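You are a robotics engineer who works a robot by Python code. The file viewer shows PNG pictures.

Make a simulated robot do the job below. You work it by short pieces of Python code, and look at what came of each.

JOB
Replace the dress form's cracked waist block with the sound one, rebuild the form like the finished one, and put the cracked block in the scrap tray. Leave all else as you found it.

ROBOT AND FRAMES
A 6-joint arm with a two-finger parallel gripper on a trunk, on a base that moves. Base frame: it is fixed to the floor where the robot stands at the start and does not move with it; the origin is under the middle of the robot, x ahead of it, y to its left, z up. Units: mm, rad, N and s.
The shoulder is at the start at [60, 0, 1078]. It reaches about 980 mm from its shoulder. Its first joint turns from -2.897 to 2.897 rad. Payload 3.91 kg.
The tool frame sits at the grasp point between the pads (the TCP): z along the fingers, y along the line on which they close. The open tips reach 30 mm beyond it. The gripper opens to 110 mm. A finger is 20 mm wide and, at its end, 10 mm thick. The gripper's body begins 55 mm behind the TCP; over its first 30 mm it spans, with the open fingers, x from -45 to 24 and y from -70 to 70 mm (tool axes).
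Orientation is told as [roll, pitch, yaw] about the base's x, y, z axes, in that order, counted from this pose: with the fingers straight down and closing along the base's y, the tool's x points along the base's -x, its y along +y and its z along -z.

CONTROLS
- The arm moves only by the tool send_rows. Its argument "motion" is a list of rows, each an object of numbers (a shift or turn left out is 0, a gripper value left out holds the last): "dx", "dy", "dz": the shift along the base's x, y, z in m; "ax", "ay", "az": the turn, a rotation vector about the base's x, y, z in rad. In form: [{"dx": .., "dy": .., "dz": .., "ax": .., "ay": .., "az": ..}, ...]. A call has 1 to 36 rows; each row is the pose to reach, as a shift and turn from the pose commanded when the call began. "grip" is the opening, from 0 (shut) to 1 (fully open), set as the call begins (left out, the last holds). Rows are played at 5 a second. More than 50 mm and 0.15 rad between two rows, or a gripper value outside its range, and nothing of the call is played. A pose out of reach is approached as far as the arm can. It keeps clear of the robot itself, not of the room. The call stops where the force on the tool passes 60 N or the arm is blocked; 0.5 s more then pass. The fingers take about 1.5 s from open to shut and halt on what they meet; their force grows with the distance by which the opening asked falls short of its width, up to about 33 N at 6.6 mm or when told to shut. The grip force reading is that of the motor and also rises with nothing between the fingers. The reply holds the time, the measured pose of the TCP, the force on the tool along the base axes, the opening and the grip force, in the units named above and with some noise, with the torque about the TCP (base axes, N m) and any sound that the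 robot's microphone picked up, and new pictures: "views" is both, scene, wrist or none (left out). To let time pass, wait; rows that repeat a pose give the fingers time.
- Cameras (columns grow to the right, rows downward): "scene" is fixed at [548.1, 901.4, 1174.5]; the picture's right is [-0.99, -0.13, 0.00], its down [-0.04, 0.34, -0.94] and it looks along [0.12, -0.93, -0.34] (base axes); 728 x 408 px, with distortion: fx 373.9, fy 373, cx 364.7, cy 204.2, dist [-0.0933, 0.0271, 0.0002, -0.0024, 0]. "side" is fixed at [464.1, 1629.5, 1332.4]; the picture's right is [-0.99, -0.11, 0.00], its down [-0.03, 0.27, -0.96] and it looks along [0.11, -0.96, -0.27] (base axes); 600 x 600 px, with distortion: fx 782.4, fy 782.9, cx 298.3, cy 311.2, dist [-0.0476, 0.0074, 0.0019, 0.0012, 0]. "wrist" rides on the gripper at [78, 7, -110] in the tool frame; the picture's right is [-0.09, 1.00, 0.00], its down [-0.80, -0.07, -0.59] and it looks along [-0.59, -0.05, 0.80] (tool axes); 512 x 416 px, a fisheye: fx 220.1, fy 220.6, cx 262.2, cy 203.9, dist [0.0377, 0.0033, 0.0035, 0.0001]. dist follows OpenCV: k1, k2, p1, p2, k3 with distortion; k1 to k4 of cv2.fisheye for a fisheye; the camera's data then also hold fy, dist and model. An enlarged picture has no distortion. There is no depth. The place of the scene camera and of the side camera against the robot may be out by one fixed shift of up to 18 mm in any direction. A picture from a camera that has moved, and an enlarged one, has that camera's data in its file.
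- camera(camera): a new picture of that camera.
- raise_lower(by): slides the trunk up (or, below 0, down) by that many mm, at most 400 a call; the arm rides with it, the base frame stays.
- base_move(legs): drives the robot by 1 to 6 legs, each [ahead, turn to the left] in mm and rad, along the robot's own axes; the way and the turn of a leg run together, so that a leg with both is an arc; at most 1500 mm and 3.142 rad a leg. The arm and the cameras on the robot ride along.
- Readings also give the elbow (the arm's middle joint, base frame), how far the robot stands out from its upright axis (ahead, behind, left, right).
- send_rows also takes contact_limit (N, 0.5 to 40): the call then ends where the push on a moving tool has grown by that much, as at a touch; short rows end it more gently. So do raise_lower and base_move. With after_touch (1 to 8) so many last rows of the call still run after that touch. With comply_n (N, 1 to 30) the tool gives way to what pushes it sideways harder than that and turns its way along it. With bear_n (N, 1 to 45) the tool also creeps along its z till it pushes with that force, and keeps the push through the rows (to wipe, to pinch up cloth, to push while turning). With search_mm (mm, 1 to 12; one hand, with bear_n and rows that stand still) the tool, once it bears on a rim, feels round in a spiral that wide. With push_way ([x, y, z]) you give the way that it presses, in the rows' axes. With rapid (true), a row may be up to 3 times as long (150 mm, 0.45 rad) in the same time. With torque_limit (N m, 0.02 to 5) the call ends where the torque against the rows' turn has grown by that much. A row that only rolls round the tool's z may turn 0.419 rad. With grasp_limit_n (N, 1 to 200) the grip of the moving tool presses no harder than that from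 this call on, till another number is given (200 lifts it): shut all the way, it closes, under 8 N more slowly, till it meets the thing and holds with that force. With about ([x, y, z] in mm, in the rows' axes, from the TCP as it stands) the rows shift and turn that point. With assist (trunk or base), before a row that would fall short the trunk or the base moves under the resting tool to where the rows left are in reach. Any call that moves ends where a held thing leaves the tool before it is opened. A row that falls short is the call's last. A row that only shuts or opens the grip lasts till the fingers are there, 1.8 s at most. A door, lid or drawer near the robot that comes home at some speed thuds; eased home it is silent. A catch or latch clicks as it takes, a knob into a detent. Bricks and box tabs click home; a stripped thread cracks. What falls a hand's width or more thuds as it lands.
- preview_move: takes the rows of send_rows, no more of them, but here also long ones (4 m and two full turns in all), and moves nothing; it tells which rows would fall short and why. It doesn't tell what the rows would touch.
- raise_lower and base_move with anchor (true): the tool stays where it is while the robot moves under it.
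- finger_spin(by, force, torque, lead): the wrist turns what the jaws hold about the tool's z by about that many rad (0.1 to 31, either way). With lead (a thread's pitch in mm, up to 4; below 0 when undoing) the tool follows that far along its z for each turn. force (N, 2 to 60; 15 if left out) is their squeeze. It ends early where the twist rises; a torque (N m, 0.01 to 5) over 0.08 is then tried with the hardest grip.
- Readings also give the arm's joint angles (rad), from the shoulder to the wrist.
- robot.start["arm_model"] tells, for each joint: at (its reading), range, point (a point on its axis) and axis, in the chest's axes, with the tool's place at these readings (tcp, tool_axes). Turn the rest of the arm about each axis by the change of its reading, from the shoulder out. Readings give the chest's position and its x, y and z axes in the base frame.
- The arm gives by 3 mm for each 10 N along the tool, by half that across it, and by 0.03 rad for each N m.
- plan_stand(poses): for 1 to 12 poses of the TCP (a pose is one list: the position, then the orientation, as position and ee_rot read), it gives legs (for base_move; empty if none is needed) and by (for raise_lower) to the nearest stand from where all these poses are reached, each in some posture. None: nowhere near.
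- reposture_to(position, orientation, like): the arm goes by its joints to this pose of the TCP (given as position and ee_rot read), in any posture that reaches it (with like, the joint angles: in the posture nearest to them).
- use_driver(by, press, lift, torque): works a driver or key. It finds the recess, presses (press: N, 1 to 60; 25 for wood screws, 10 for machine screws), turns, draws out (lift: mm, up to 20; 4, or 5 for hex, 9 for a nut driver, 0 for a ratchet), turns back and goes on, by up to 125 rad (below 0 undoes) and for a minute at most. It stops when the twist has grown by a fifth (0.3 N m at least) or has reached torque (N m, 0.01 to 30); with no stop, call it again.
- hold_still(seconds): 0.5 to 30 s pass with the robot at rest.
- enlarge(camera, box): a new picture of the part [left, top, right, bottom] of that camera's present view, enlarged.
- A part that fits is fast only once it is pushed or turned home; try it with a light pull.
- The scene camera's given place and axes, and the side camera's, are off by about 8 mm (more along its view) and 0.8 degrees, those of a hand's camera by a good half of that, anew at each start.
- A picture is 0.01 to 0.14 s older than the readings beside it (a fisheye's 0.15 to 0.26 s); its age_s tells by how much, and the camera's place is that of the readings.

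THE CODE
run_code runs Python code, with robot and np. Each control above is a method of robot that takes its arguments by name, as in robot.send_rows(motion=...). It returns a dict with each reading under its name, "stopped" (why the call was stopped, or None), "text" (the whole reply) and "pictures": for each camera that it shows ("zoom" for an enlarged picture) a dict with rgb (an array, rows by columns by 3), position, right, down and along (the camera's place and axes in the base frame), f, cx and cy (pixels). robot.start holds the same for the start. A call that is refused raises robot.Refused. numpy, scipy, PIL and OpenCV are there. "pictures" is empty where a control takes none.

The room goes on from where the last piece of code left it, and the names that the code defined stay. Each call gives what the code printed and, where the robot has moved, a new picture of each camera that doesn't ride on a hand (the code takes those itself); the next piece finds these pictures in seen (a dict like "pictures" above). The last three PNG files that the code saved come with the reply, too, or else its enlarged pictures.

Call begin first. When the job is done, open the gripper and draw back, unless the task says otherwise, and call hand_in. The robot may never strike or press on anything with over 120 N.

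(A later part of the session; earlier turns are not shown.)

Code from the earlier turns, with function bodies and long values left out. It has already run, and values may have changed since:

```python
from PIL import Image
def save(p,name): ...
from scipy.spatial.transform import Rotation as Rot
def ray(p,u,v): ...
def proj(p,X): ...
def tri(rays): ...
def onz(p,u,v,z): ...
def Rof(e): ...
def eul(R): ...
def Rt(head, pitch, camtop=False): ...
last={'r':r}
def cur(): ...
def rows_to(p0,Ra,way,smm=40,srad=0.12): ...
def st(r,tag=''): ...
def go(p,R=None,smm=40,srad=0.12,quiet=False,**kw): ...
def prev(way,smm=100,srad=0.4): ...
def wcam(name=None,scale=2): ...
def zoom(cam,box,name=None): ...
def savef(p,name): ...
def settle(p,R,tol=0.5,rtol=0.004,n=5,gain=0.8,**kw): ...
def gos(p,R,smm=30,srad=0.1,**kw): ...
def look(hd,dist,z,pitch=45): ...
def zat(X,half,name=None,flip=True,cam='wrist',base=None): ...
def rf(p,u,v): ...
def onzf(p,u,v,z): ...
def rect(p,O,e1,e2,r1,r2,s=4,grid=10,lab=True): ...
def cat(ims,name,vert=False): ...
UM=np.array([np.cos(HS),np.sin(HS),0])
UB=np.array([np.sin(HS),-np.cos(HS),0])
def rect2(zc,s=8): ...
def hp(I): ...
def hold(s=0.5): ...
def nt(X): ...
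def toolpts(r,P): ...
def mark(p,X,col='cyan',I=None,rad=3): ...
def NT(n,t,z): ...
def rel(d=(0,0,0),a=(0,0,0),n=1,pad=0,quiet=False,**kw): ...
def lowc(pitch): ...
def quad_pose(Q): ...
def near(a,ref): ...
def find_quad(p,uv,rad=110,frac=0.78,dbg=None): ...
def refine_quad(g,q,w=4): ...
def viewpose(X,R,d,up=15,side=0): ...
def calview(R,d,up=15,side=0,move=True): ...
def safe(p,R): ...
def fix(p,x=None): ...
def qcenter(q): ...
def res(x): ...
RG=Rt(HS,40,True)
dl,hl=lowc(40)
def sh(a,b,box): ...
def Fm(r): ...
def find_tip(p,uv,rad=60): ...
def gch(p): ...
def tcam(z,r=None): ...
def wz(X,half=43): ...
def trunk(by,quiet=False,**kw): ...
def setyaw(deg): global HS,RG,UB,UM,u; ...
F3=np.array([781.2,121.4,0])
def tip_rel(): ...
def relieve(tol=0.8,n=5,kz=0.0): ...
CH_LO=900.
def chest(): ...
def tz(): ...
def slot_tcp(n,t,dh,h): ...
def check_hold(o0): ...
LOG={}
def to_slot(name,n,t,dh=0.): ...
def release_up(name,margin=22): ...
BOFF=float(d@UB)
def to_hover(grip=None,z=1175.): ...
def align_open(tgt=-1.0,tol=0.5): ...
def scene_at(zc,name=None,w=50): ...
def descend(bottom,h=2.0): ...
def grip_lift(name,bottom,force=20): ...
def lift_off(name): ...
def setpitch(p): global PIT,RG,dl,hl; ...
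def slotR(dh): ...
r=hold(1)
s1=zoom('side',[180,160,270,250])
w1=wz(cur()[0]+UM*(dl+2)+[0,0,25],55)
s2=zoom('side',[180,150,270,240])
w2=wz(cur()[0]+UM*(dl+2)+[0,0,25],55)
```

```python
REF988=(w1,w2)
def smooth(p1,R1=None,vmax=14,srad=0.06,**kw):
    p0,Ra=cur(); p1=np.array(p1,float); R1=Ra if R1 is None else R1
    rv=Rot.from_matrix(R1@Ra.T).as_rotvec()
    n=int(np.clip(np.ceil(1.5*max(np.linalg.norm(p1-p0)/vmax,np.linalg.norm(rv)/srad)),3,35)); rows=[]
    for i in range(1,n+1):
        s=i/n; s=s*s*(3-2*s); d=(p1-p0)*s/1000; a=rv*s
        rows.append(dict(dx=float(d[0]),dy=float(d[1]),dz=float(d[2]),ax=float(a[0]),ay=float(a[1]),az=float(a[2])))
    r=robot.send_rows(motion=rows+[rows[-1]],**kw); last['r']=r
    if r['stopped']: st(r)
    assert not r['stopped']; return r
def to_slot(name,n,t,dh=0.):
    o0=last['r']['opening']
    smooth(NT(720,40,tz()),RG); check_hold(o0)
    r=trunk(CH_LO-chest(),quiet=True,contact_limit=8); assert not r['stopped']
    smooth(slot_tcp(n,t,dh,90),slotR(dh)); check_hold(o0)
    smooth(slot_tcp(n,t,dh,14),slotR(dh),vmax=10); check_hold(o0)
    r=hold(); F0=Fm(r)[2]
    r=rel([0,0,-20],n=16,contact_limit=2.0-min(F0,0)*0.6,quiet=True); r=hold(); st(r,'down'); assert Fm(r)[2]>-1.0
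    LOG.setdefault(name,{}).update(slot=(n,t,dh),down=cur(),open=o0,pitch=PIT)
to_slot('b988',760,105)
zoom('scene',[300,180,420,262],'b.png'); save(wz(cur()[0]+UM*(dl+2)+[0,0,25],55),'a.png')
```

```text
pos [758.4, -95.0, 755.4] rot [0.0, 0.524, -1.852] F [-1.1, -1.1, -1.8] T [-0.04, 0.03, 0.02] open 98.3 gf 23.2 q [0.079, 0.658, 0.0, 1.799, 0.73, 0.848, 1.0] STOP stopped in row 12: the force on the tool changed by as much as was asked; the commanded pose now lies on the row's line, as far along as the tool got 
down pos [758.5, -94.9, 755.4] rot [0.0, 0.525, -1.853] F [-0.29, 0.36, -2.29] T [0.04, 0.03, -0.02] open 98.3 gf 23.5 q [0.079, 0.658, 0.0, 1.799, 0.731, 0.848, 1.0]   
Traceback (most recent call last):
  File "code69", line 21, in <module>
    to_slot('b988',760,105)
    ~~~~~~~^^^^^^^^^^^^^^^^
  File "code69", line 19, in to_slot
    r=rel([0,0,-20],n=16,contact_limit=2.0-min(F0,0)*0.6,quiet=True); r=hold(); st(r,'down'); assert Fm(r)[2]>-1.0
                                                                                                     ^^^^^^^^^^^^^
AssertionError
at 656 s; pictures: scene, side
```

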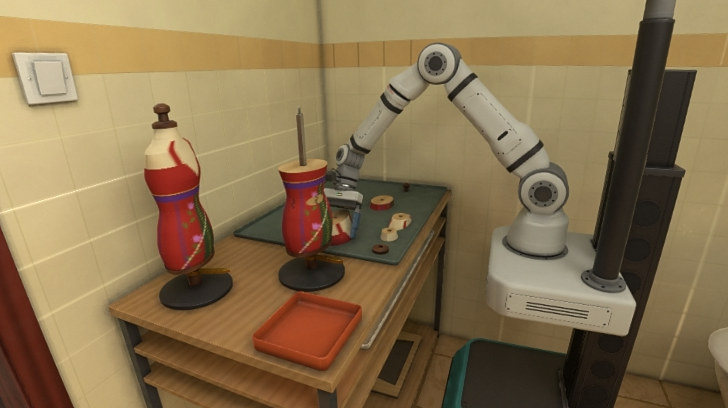

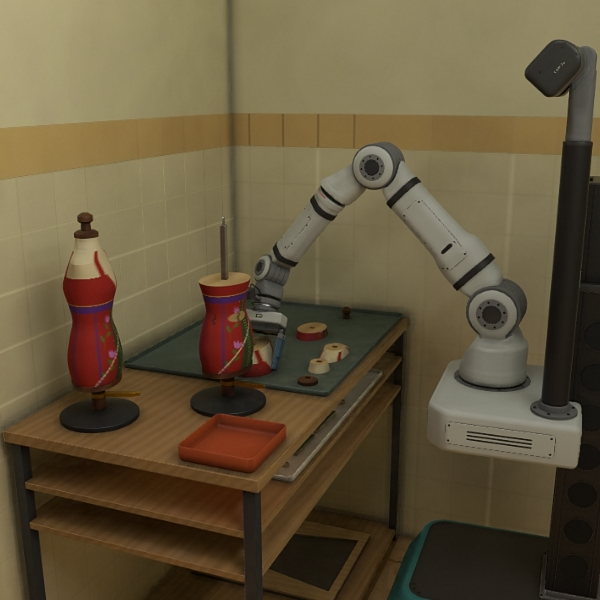

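```python
def seat(n=6):
    for i in range(n):
        if Fm(last['r'])[2]>-0.1: break
        rel([0,0,-0.5],n=1,pad=3,quiet=True)
    st(last['r'],'seated'); assert Fm(last['r'])[2]>-0.5
def to_slot(name,n,t,dh=0.):
    o0=last['r']['opening']
    smooth(NT(720,40,tz()),RG); check_hold(o0)
    r=trunk(CH_LO-chest(),quiet=True,contact_limit=8); assert not r['stopped']
    smooth(slot_tcp(n,t,dh,110),slotR(dh)); check_hold(o0)
    smooth(slot_tcp(n,t,dh,14),slotR(dh),vmax=12); check_hold(o0)
    r=rel([0,0,-20],n=16,contact_limit=2.0,quiet=True); r=hold(); seat()
    LOG.setdefault(name,{}).update(slot=(n,t,dh),down=cur(),open=o0,pitch=PIT)
seat(); LOG['b988'].update(slot=(760,105,0.),down=cur(),open=98.3,pitch=60)
z=release_up('b988'); save(z,'a.png'); zoom('scene',[300,180,420,262],'b.png')
```

```text
seated pos [758.7, -95.0, 755.3] rot [-0.002, 0.525, -1.854] F [-0.29, -0.37, 0.6] T [0.01, 0.06, 0.05] open 98.3 gf 22.6 q [0.079, 0.66, 0.0, 1.798, 0.73, 0.85, 1.002]
at 662 s; pictures: scene, side, a.png, b.png
```

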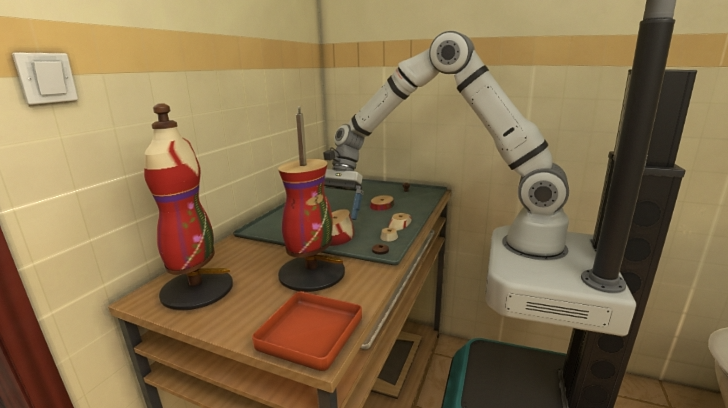

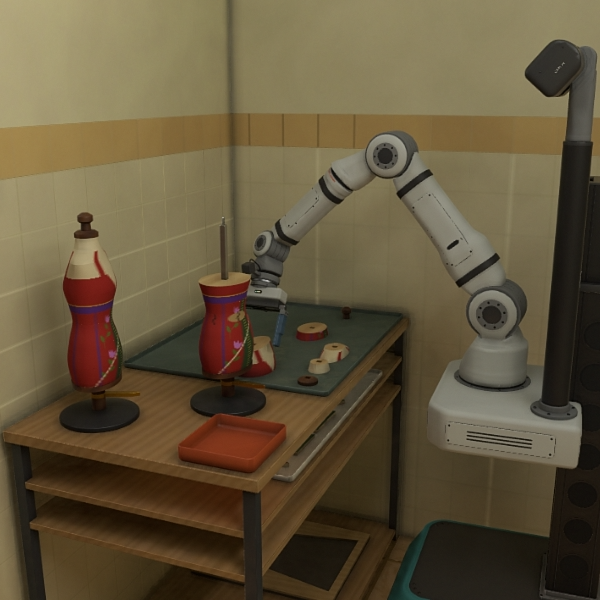

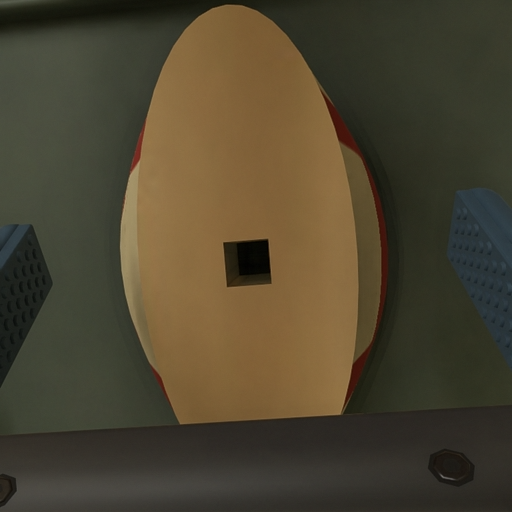

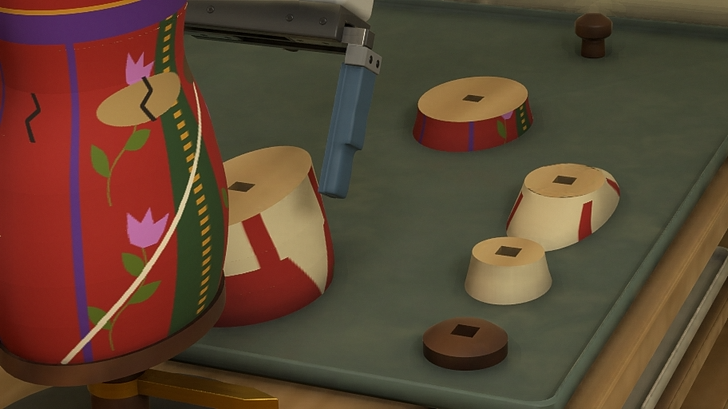

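```python
rel([0,0,60],n=3,quiet=True)
setpitch(40)
def align_open(tgt=-1.0,tol=0.5):
    for i in range(5):
        e,z,t,s=tip_rel(); e=e-[BOFF,tgt]; a=Rot.from_matrix(RG@cur()[1].T).as_rotvec(); print('tip err',e,round(float(s)),'rot err',np.round(a*1000))
        assert s>52
        if np.abs(e).max()<tol and np.abs(a).max()<0.007: break
        rel((UB*e[0]+UM*e[1])*0.8,a=a*0.7*(np.abs(a).max()>0.005),n=2,pad=2,quiet=True)
    return z
to_hover(grip=1.0); z=align_open(tgt=0); save(z,'c.png')
descend(968,h=6.5)
save(wz(F3+[0,0,985],110),'a.png'); zoom('scene',[220,80,380,210],'b.png')
```

```text
tip err [1.47 1.76] 72 rot err [-1.  4. -1.]
tip err [-0.57  1.13] 66 rot err [-1.  4. -1.]
tip err [-0.37  0.43] 70 rot err [-1.  4. -1.]
at grip height pos [778.0, 105.6, 1001.7] rot [0.005, 0.876, -1.842] F [0.23, 0.03, 0.0] T [0.03, -0.03, -0.03] open 109.8 gf 0.0 q [-0.199, 0.342, 0.0, 1.705, 0.993, 1.093, 1.323]
at 686 s; pictures: scene, side, c.png, a.png, b.png
```

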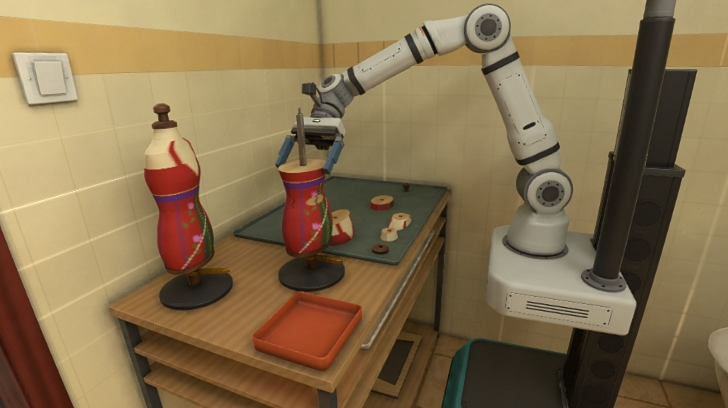

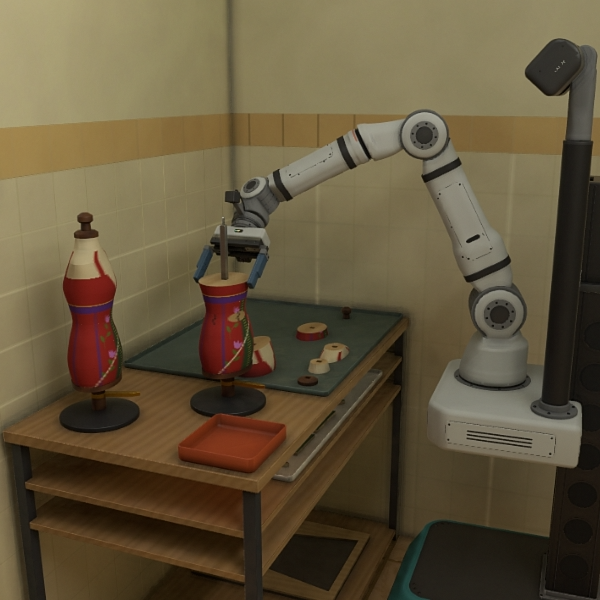

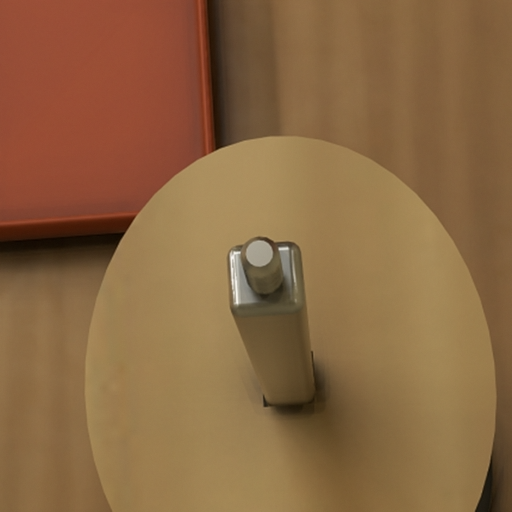

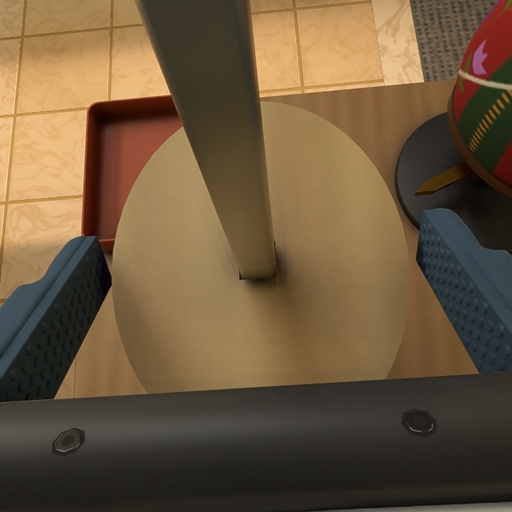

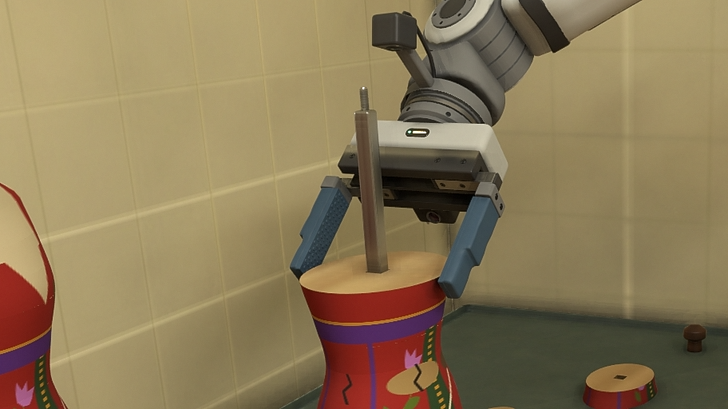

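```python
grip_lift('b968',968)
```

```text
relieved pos [778.1, 105.0, 1000.3] rot [-0.001, 0.874, -1.846] F [-0.33, -0.09, 0.98] T [-0.01, 0.02, 0.01] open 97.8 gf 18.6 q [-0.199, 0.346, 0.0, 1.703, 0.993, 1.096, 1.325]   
lifted 8 pos [778.6, 106.3, 1008.4] rot [0.002, 0.872, -1.848] F [-0.98, 0.14, -1.27] T [-0.04, 0.01, 0.03] open 97.8 gf 18.2 q [-0.199, 0.344, 0.0, 1.702, 0.991, 1.098, 1.328]
at 691 s; pictures: scene, side, a.png, b.png
```

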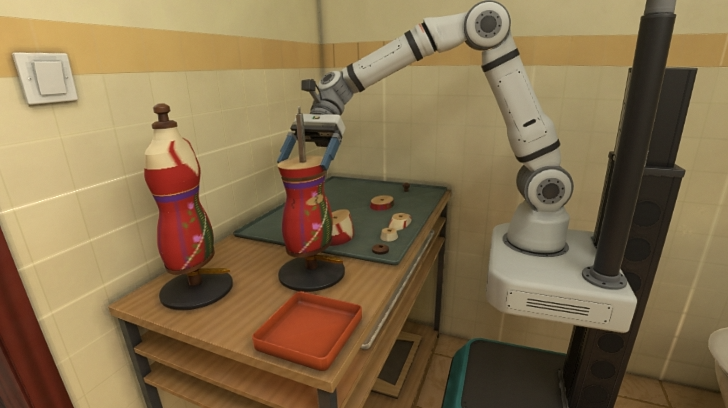

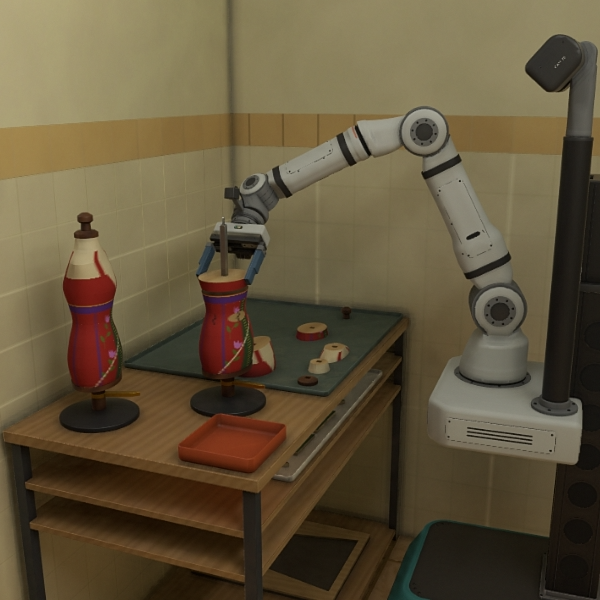

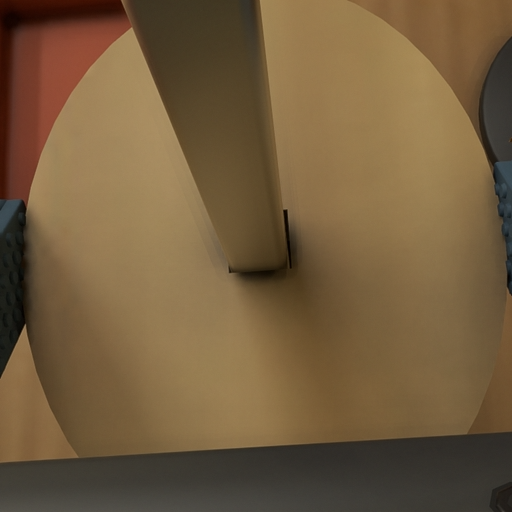

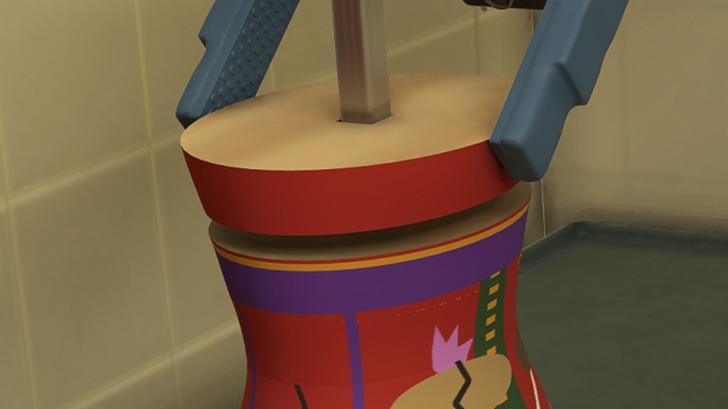

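```python
lift_off('b968'); to_slot('b968',765,-52); z=release_up('b968'); save(z,'c.png')
rel([0,0,60],n=3,quiet=True)
to_hover(grip=1.0); z=align_open(tgt=0)
descend(948,h=6.5)
save(wz(F3+[0,0,965],110),'a.png'); zoom('scene',[220,90,380,220],'b.png')
```

```text
clear pos [777.8, 104.7, 1161.7] rot [0.0, 0.874, -1.845] F [0.4, -0.23, -0.78] T [-0.02, 0.03, 0.03] open 97.8 gf 18.2 q [-0.199, 0.342, 0.0, 1.7, 0.99, 1.1, 1.332]   
 pos [722.7, -256.8, 754.4] rot [-0.001, 0.869, -1.854] F [1.0, -0.2, 0.6] T [0.02, 0.05, -0.07] open 97.8 gf 18.1 q [0.457, 0.845, 0.0, 1.578, 0.822, 1.278, 0.682] STOP stopped in row 10: the force on the tool changed by as much as was asked; the commanded pose now lies on the row's line, as far along as the tool got 
seated pos [722.6, -256.8, 754.4] rot [0.001, 0.869, -1.854] F [0.46, -0.49, 1.19] T [0.06, 0.04, -0.05] open 97.8 gf 18.1 q [0.457, 0.845, 0.0, 1.578, 0.822, 1.278, 0.682]   
tip err [-1.06  2.71] 75 rot err [-1. -1.  0.]
tip err [-0.32  0.38] 66 rot err [-1. -1.  0.]
at grip height pos [777.9, 105.2, 983.5] rot [-0.002, 0.873, -1.85] F [-0.11, 0.35, 0.04] T [0.02, 0.02, 0.0] open 109.8 gf 0.0 q [-0.197, 0.344, 0.0, 1.707, 0.993, 1.094, 1.325]
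at 756 s; pictures: scene, side, c.png, a.png, b.png
```

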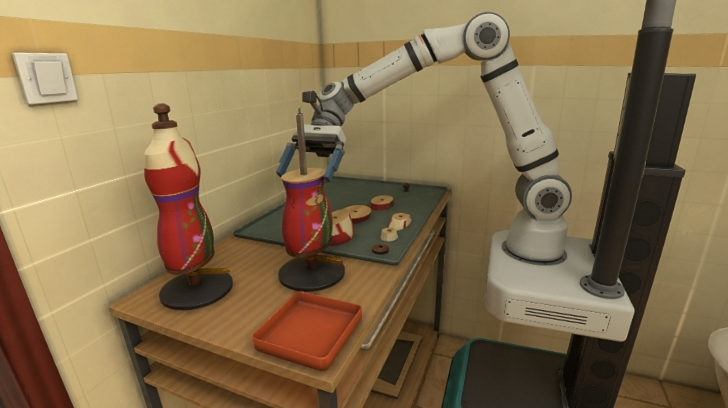

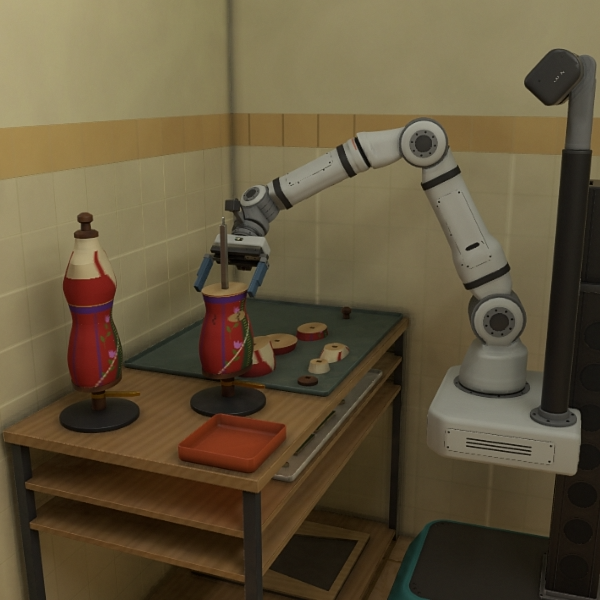

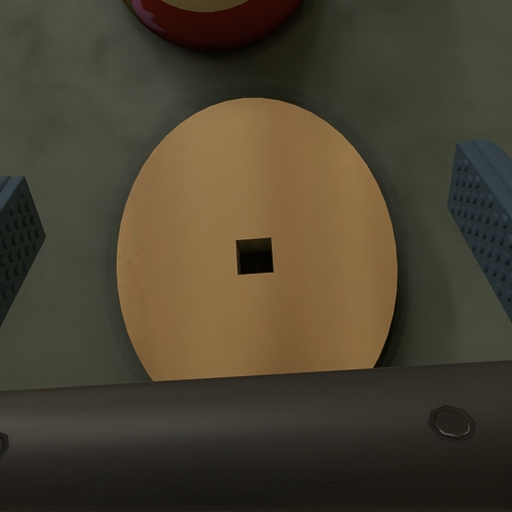

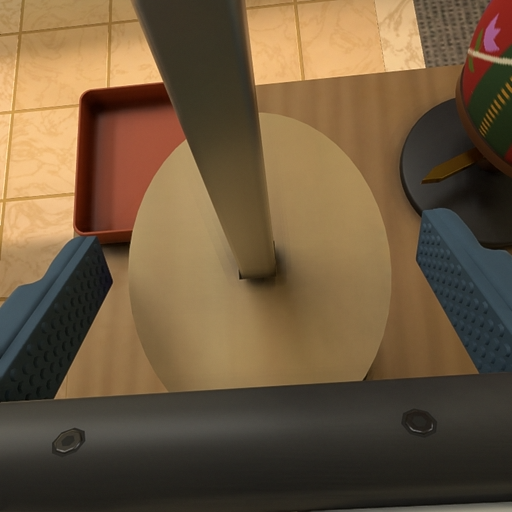

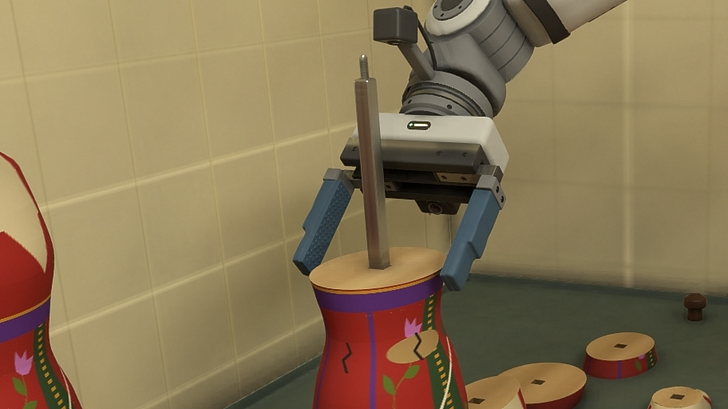

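```python
grip_lift('b948',948)
```

```text
relieved pos [777.6, 105.1, 983.6] rot [-0.003, 0.875, -1.852] F [-0.33, 0.08, 0.81] T [0.0, -0.03, -0.01] open 87.5 gf 18.4 q [-0.197, 0.344, 0.0, 1.707, 0.993, 1.094, 1.325]   
lifted 8 pos [778.0, 105.5, 991.7] rot [-0.003, 0.874, -1.852] F [-0.74, 0.11, -0.94] T [0.0, 0.03, 0.0] open 87.5 gf 19.1 q [-0.197, 0.344, 0.0, 1.705, 0.991, 1.094, 1.326]
at 760 s; pictures: scene, side, a.png, b.png
```

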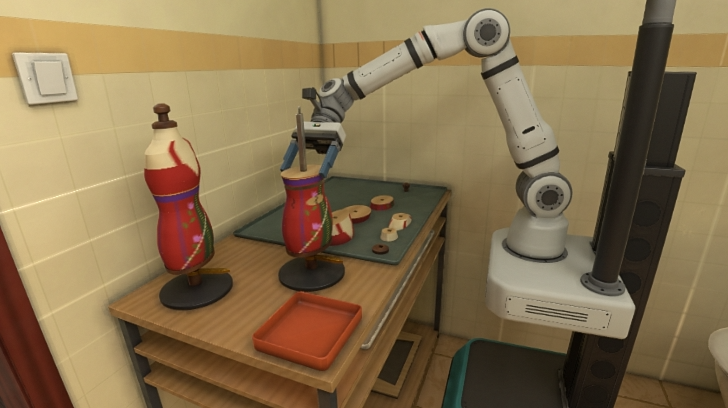

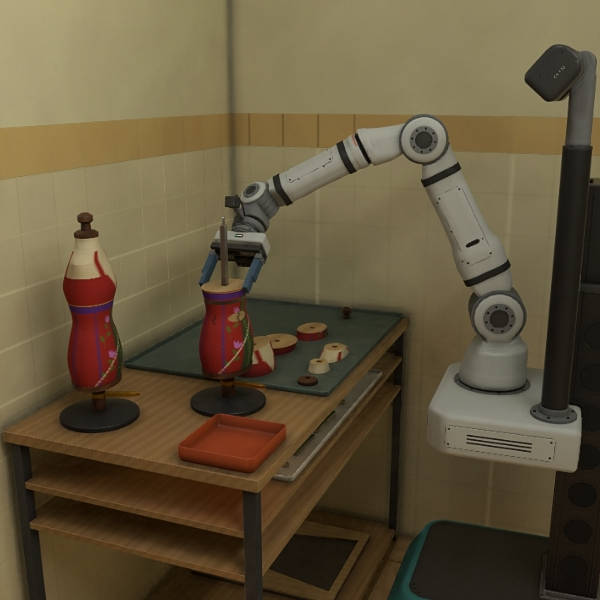

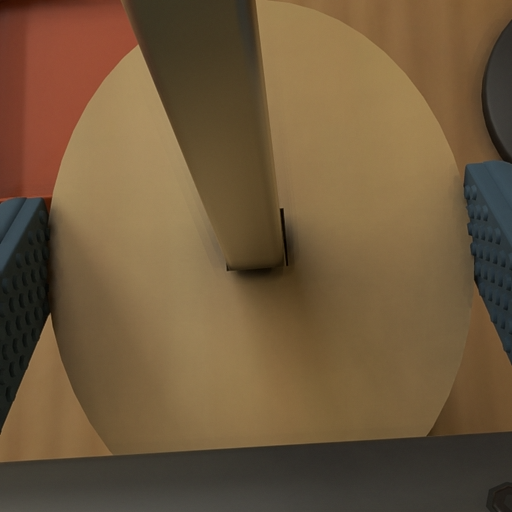

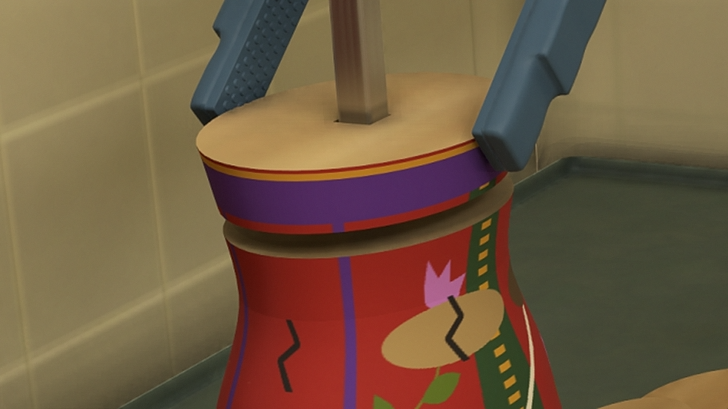

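```python
lift_off('b948'); to_slot('b948',905,105); z=release_up('b948'); save(z,'c.png')
rel([0,0,70],n=3,quiet=True)
to_hover(grip=0.95); z=align_open(tgt=0)
descend(928,h=6.5)
save(wz(F3+[0,0,945],110),'a.png'); zoom('scene',[220,95,380,225],'b.png')
```

```text
clear pos [779.6, 105.1, 1161.1] rot [-0.003, 0.874, -1.852] F [0.33, 0.36, -0.5] T [-0.01, -0.02, 0.03] open 87.5 gf 18.6 q [-0.199, 0.342, 0.0, 1.703, 0.991, 1.096, 1.33]   
 pos [898.0, -137.9, 758.4] rot [-0.007, 0.87, -1.855] F [0.2, 0.1, -0.6] T [0.0, 0.02, 0.04] open 87.5 gf 18.2 q [0.157, 1.042, 0.0, 1.141, 0.92, 1.271, 1.023] STOP stopped in row 7: the force on the tool changed by as much as was asked; the commanded pose now lies on the row's line, as far along as the tool got 
seated pos [898.8, -141.8, 758.3] rot [-0.003, 0.872, -1.849] F [-0.51, 0.49, 2.75] T [-0.02, -0.11, 0.05] open 87.5 gf 18.7 q [0.159, 1.045, 0.0, 1.136, 0.922, 1.272, 1.019]   
tip err [-1.82 -0.87] 63 rot err [-9.  3. -4.]
tip err [-0.59 -0.83] 62 rot err [-0.  3. -2.]
tip err [0.76 0.35] 66 rot err [-0.  3. -2.]
tip err [0.56 0.36] 68 rot err [-0.  3. -2.]
tip err [0.56 0.34] 64 rot err [-0.  3. -2.]
at grip height pos [778.0, 105.1, 960.5] rot [0.006, 0.872, -1.842] F [-0.14, -0.07, -0.09] T [-0.02, 0.0, 0.01] open 104.3 gf 0.1 q [-0.201, 0.34, 0.0, 1.696, 0.988, 1.1, 1.333]
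at 837 s; pictures: scene, side, c.png, a.png, b.png
```

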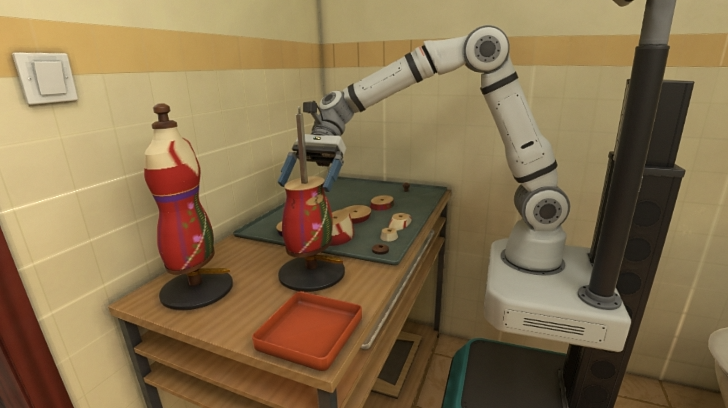

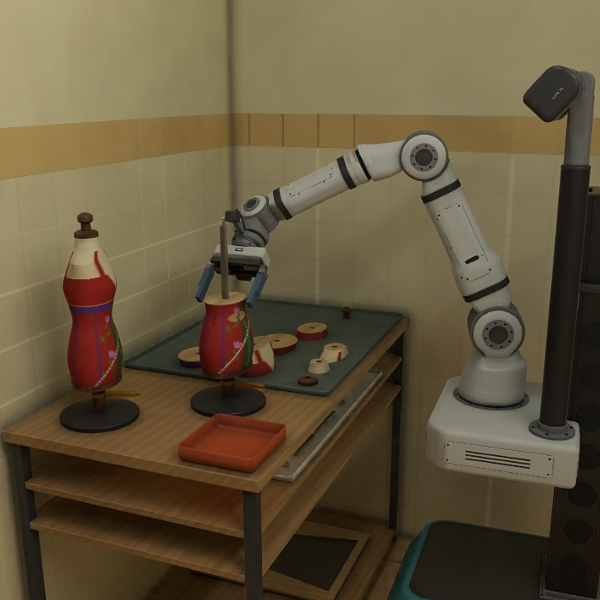

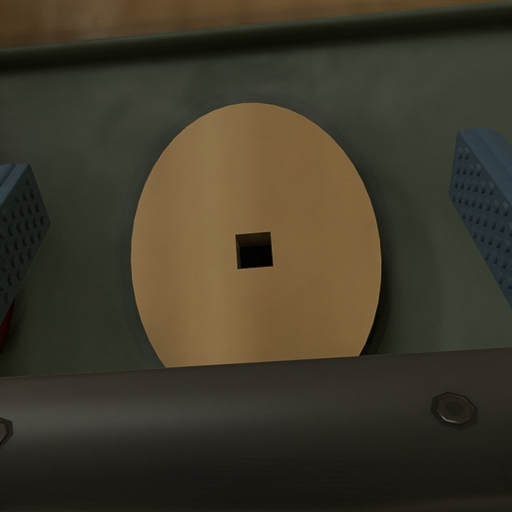

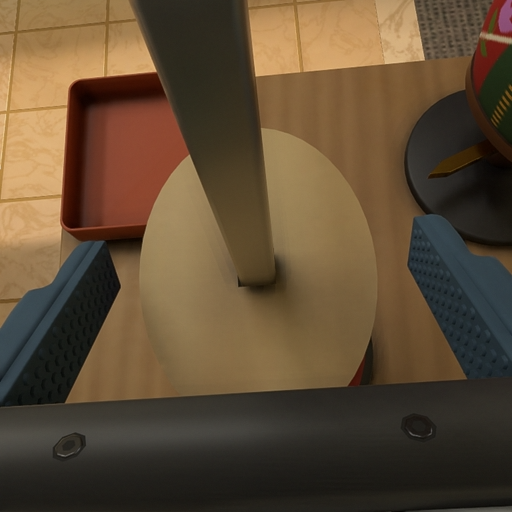

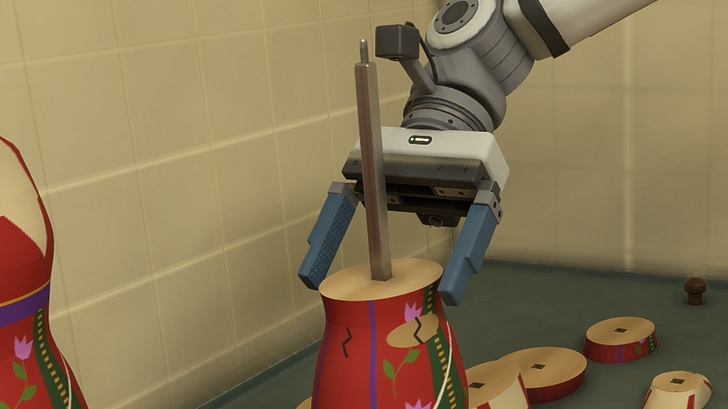

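```python
grip_lift('b928',928)
```

```text
relieved pos [777.6, 105.2, 961.4] rot [0.003, 0.871, -1.844] F [-0.77, 0.02, 0.21] T [-0.02, 0.01, 0.03] open 77.8 gf 18.2 q [-0.201, 0.34, 0.0, 1.696, 0.986, 1.101, 1.335]   
lifted 8 pos [777.6, 105.4, 969.8] rot [0.003, 0.871, -1.844] F [-0.69, -0.09, -0.62] T [0.0, 0.02, 0.01] open 77.8 gf 18.0 q [-0.201, 0.34, 0.0, 1.695, 0.984, 1.103, 1.337]
at 844 s; pictures: scene, side, a.png, b.png
```

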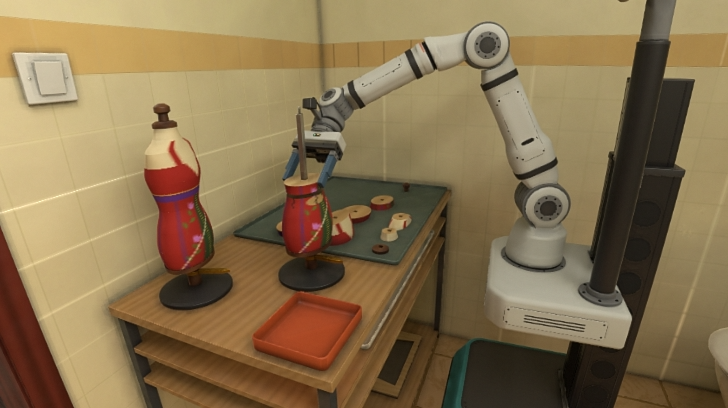

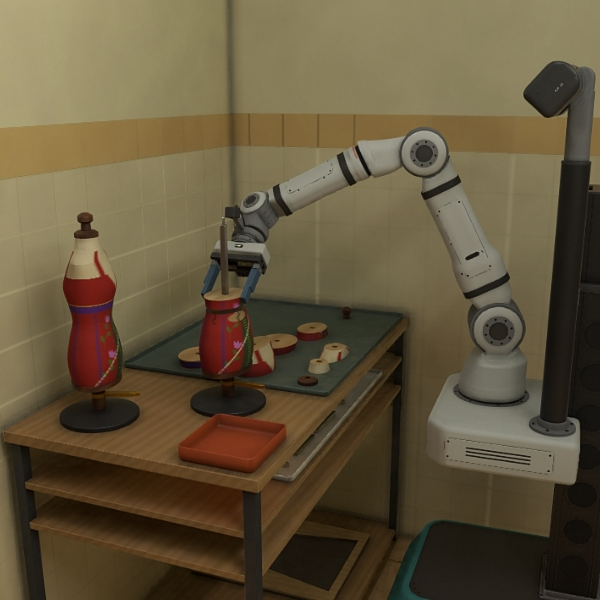

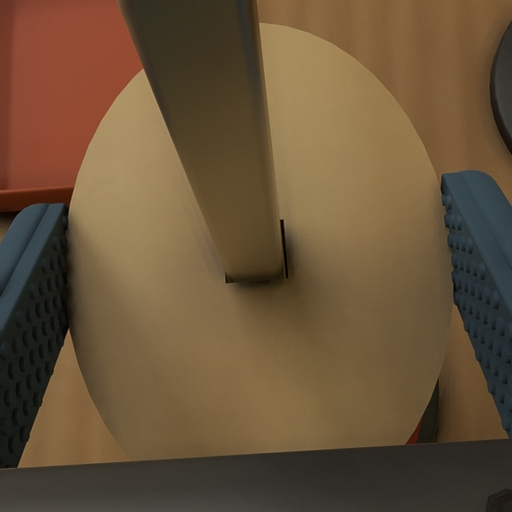

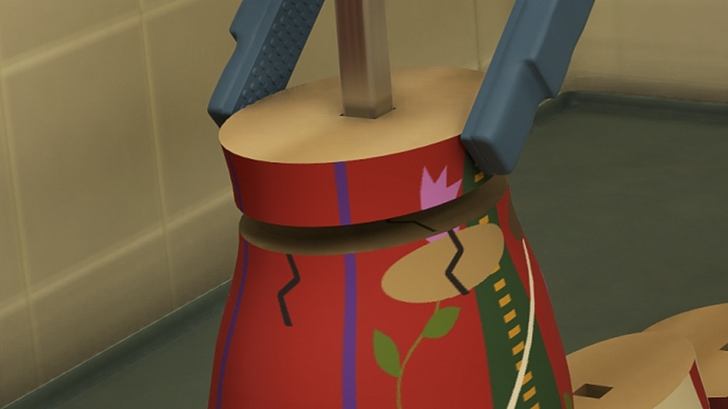

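```python
lift_off('b928'); to_slot('b928',905,-45); z=release_up('b928'); save(z,'c.png')
rel([0,0,70],n=3,quiet=True)
to_hover(grip=0.95); hold()
TR=NT(610,525,735)
T1=wz(TR,70)
go(NT(600,400,1175),RG,smm=25,quiet=True); hold(); T2=wz(TR,70)
cat([Image.fromarray(s['rgb']) for s in (T1,T2)],'a.png')
```

```text
clear pos [779.1, 106.4, 1161.4] rot [0.003, 0.871, -1.844] F [0.31, -0.21, -0.26] T [0.0, -0.01, 0.01] open 77.8 gf 18.4 q [-0.199, 0.339, 0.0, 1.691, 0.984, 1.105, 1.34]   
 pos [860.3, -286.3, 756.0] rot [0.004, 0.874, -1.848] F [-0.4, -0.7, 0.9] T [0.0, -0.07, 0.04] open 77.8 gf 18.7 q [0.367, 1.154, 0.0, 0.916, 0.82, 1.475, 0.99] STOP stopped in row 11: the force on the tool changed by as much as was asked; the commanded pose now lies on the row's line, as far along as the tool got 
seated pos [860.3, -286.3, 756.0] rot [0.004, 0.874, -1.848] F [0.32, -0.33, 1.34] T [-0.03, -0.08, 0.01] open 77.8 gf 18.3 q [0.367, 1.154, 0.0, 0.916, 0.82, 1.475, 0.99]
at 902 s; pictures: scene, side, c.png, a.png
```

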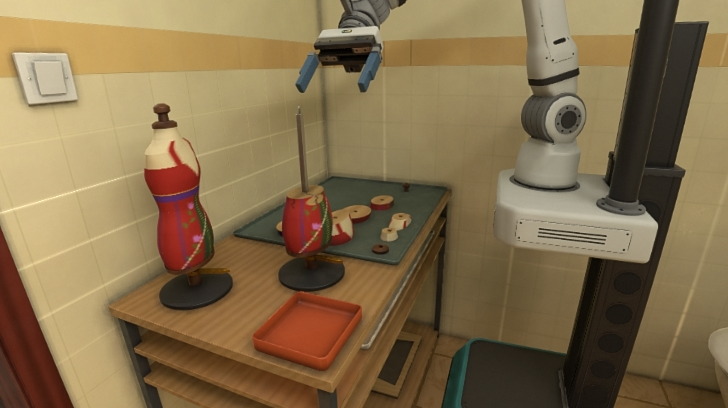

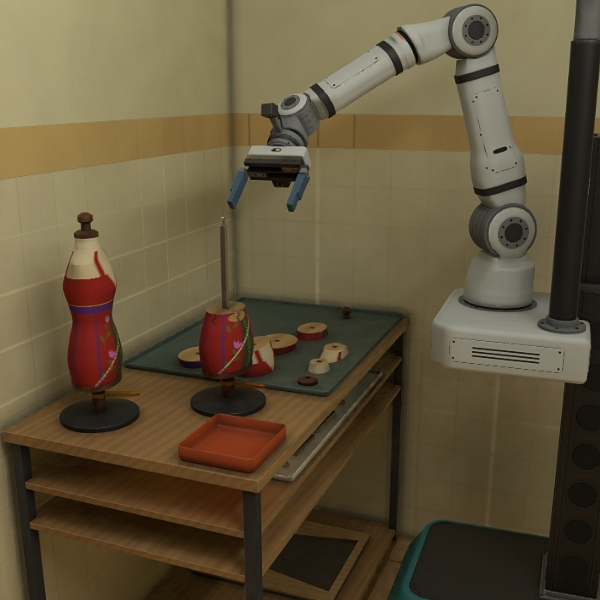

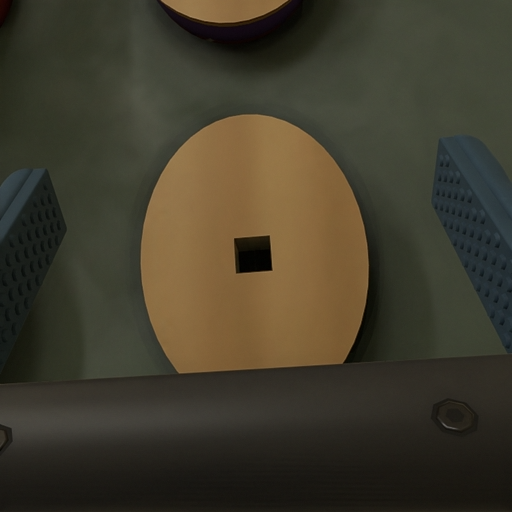

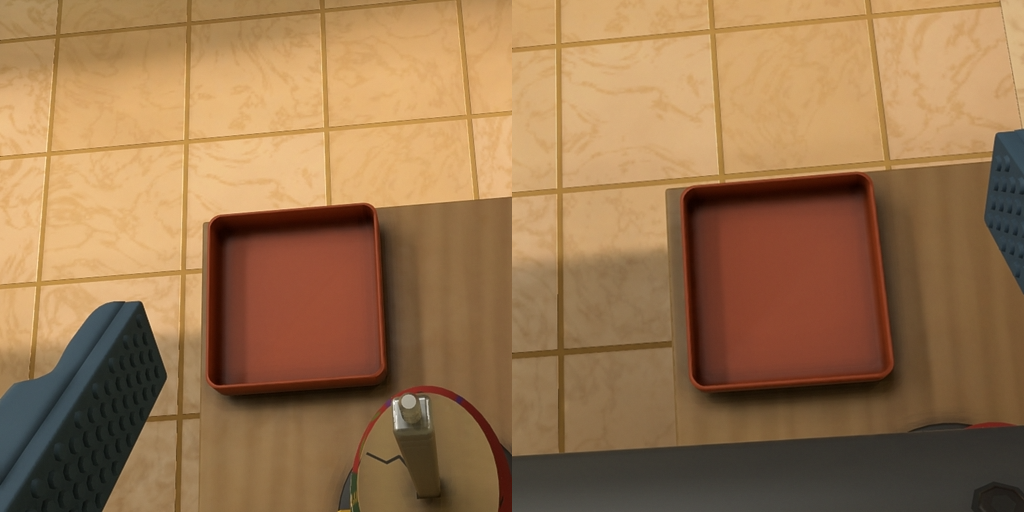

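```python
cs=[((209,214),(170,186)),((377,202),(361,171)),((386,377),(382,378)),((206,388),(179,390))]
Q=[]
for a,b in cs:
    X,e=tri([ray(T1,*a),ray(T2,*b)]); Q.append(X); print(nt(X),e)
TRC=nt(np.mean(Q,0)); print(TRC)
dh=-0.3
prev([(slot_tcp(TRC[0],TRC[1],dh,400),slotR(dh))])
go(F3-UM*dl-UB*BOFF+[0,0,1175],RG,smm=20,quiet=True)
z=align_open(tgt=0)
descend(908,h=2.0)
save(wz(F3+[0,0,925],110),'a.png'); scene_at(925,'b.png')
```

```text
[550.75 587.82 750.61] [0.4, 0.4]
[699.3  585.03 747.98] [0.1, 0.1]
[695.2  425.92 744.43] [1.2, 1.2]
[546.6  429.28 750.13] [0.5, 0.5]
[622.96 507.01 748.29]
every row is in reach
tip err [-3.2   2.85] 86 rot err [-3. -4. -1.]
tip err [ 0.79 -0.25] 69 rot err [-3. -4. -1.]
tip err [ 0.61 -0.31] 74 rot err [-3. -4. -1.]
tip err [-0.77 -1.01] 72 rot err [-3. -4. -1.]
tip err [ 0.75 -0.59] 68 rot err [-3. -4. -1.]
at grip height pos [776.9, 106.9, 939.6] rot [-0.007, 0.874, -1.853] F [0.13, -0.08, -0.06] T [-0.01, -0.01, 0.0] open 104.9 gf 0.1 q [-0.199, 0.347, 0.0, 1.705, 0.995, 1.096, 1.326]
at 927 s; pictures: scene, side, a.png, b.png
```

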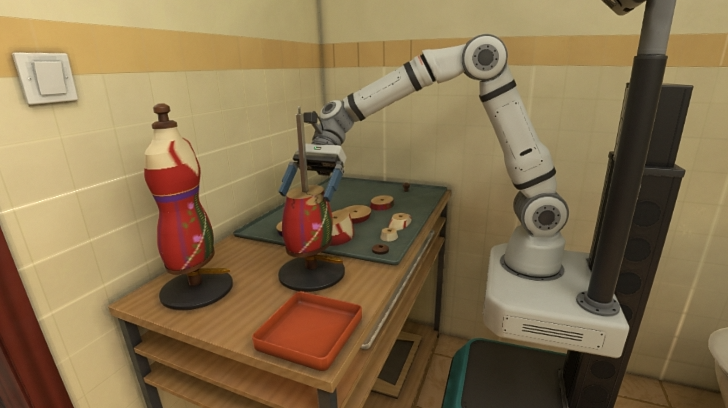

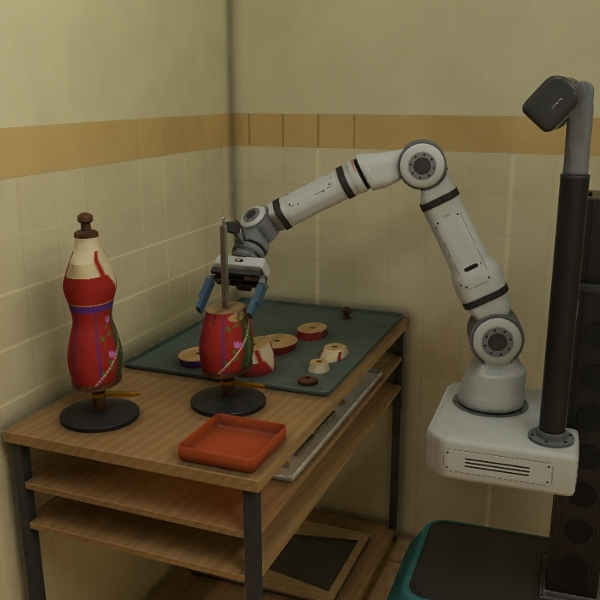

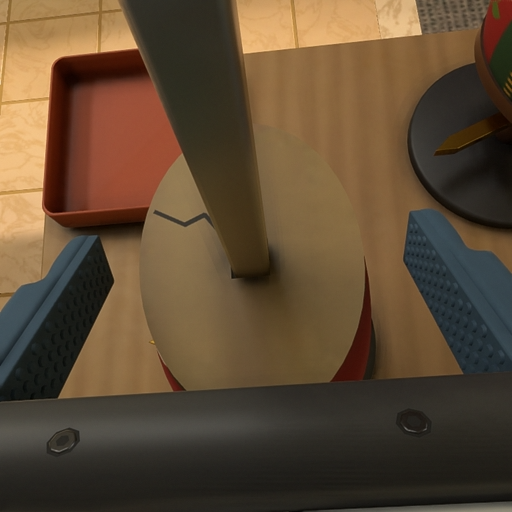

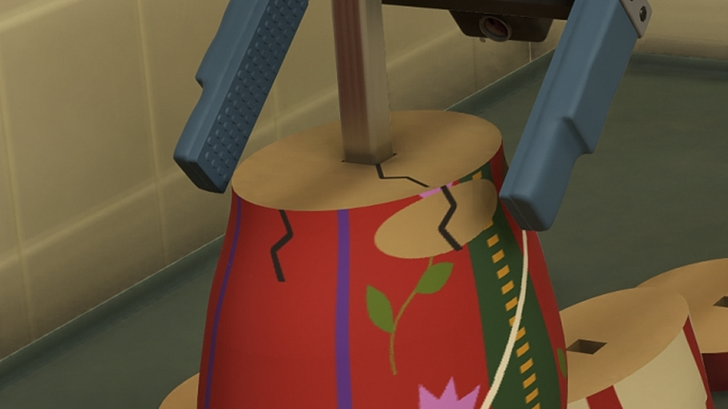

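```python
grip_lift('cracked',908)
```

```text
relieved pos [776.6, 106.8, 939.6] rot [-0.008, 0.874, -1.855] F [-0.1, -0.22, 1.01] T [-0.03, 0.02, 0.03] open 79.0 gf 19.3 q [-0.199, 0.347, 0.0, 1.705, 0.995, 1.096, 1.326]   
lifted 8 pos [778.6, 105.4, 946.3] rot [-0.008, 0.874, -1.855] F [-0.96, 0.26, -0.76] T [0.02, 0.07, 0.01] open 79.0 gf 19.3 q [-0.199, 0.346, 0.0, 1.702, 0.993, 1.098, 1.332]
at 932 s; pictures: scene, side, a.png, b.png
```

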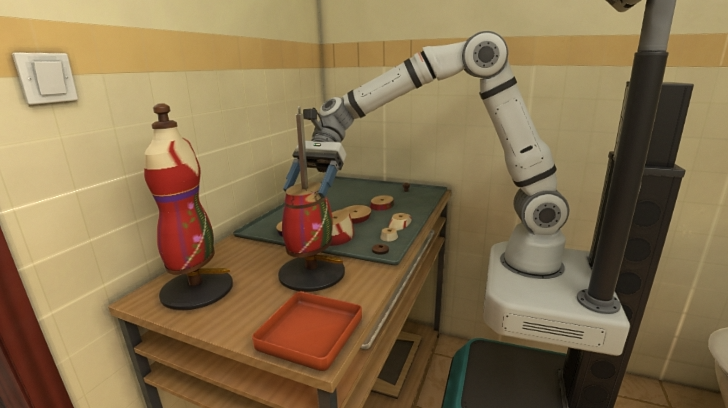

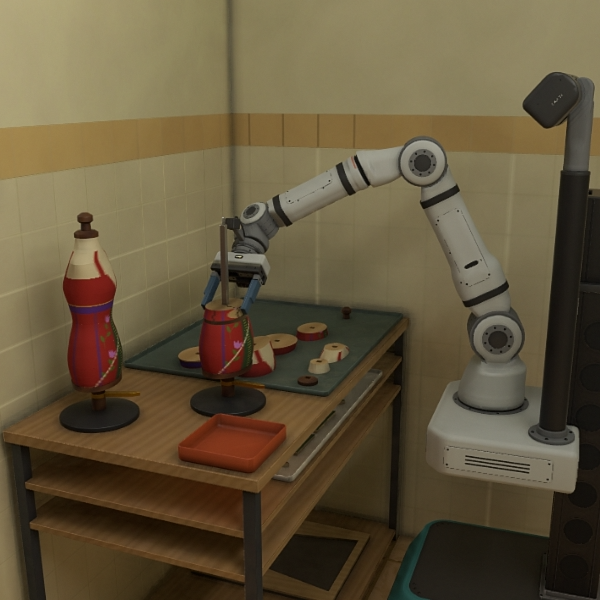

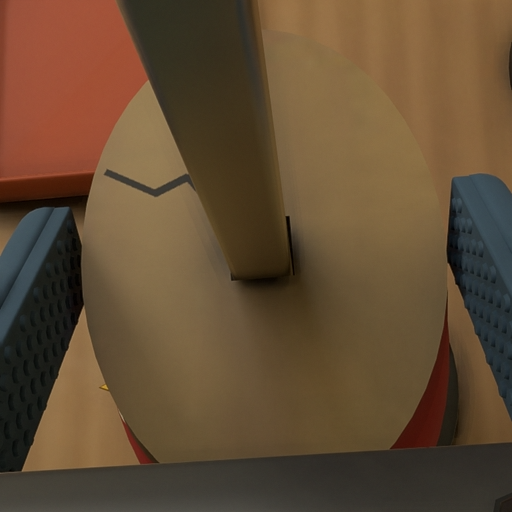

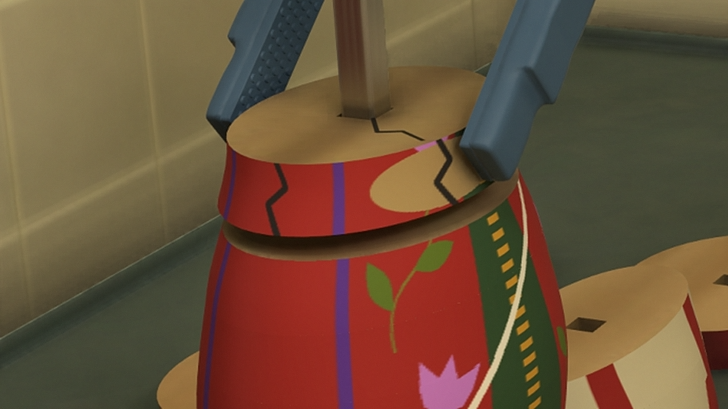

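```python
REF40=[]
for b in (1098,1106,1118):
    trunk(b+2.5+hl-tz(),contact_limit=5,quiet=True); hold(); REF40.append((wz(cur()[0]+UM*dl+[0,0,-9.5],43),cur()))
cat([Image.fromarray(s['rgb']) for s,_ in REF40],'c.png')
lift_off('cracked'); dh=-0.3
smooth(slot_tcp(615,400,dh,410),slotR(dh),vmax=18); smooth(slot_tcp(623,511,dh,400),slotR(dh))
r=trunk(CH_LO-chest(),contact_limit=5); check_hold(79)
smooth(slot_tcp(623,511,dh,70),slotR(dh)); check_hold(79); st(hold())
save(wz(NT(623,511,750),110),'a.png'); zoom('scene',[220,200,460,380],'b.png')
```

```text
clear pos [778.1, 107.0, 1160.7] rot [-0.008, 0.874, -1.855] F [-0.09, 0.4, -0.72] T [0.0, 0.02, 0.02] open 79.0 gf 19.7 q [-0.199, 0.346, 0.0, 1.703, 0.993, 1.096, 1.33]   
trunk 901.6 pos [721.8, 325.4, 985.4] rot [0.003, 0.88, -2.149] F [0.1, 0.1, -0.6] T [-0.03, -0.02, -0.03] open 78.9 gf 19.3 q [-0.723, 0.251, 0.0, 1.874, 1.105, 0.426, 1.737]   
 pos [720.4, 324.6, 819.1] rot [0.005, 0.867, -2.147] F [0.05, 0.04, -0.94] T [0.01, -0.02, 0.01] open 78.9 gf 19.0 q [-0.723, 0.506, 0.0, 2.021, 2.014, 0.417, 0.749]
at 971 s; pictures: scene, side, c.png, a.png, b.png
```

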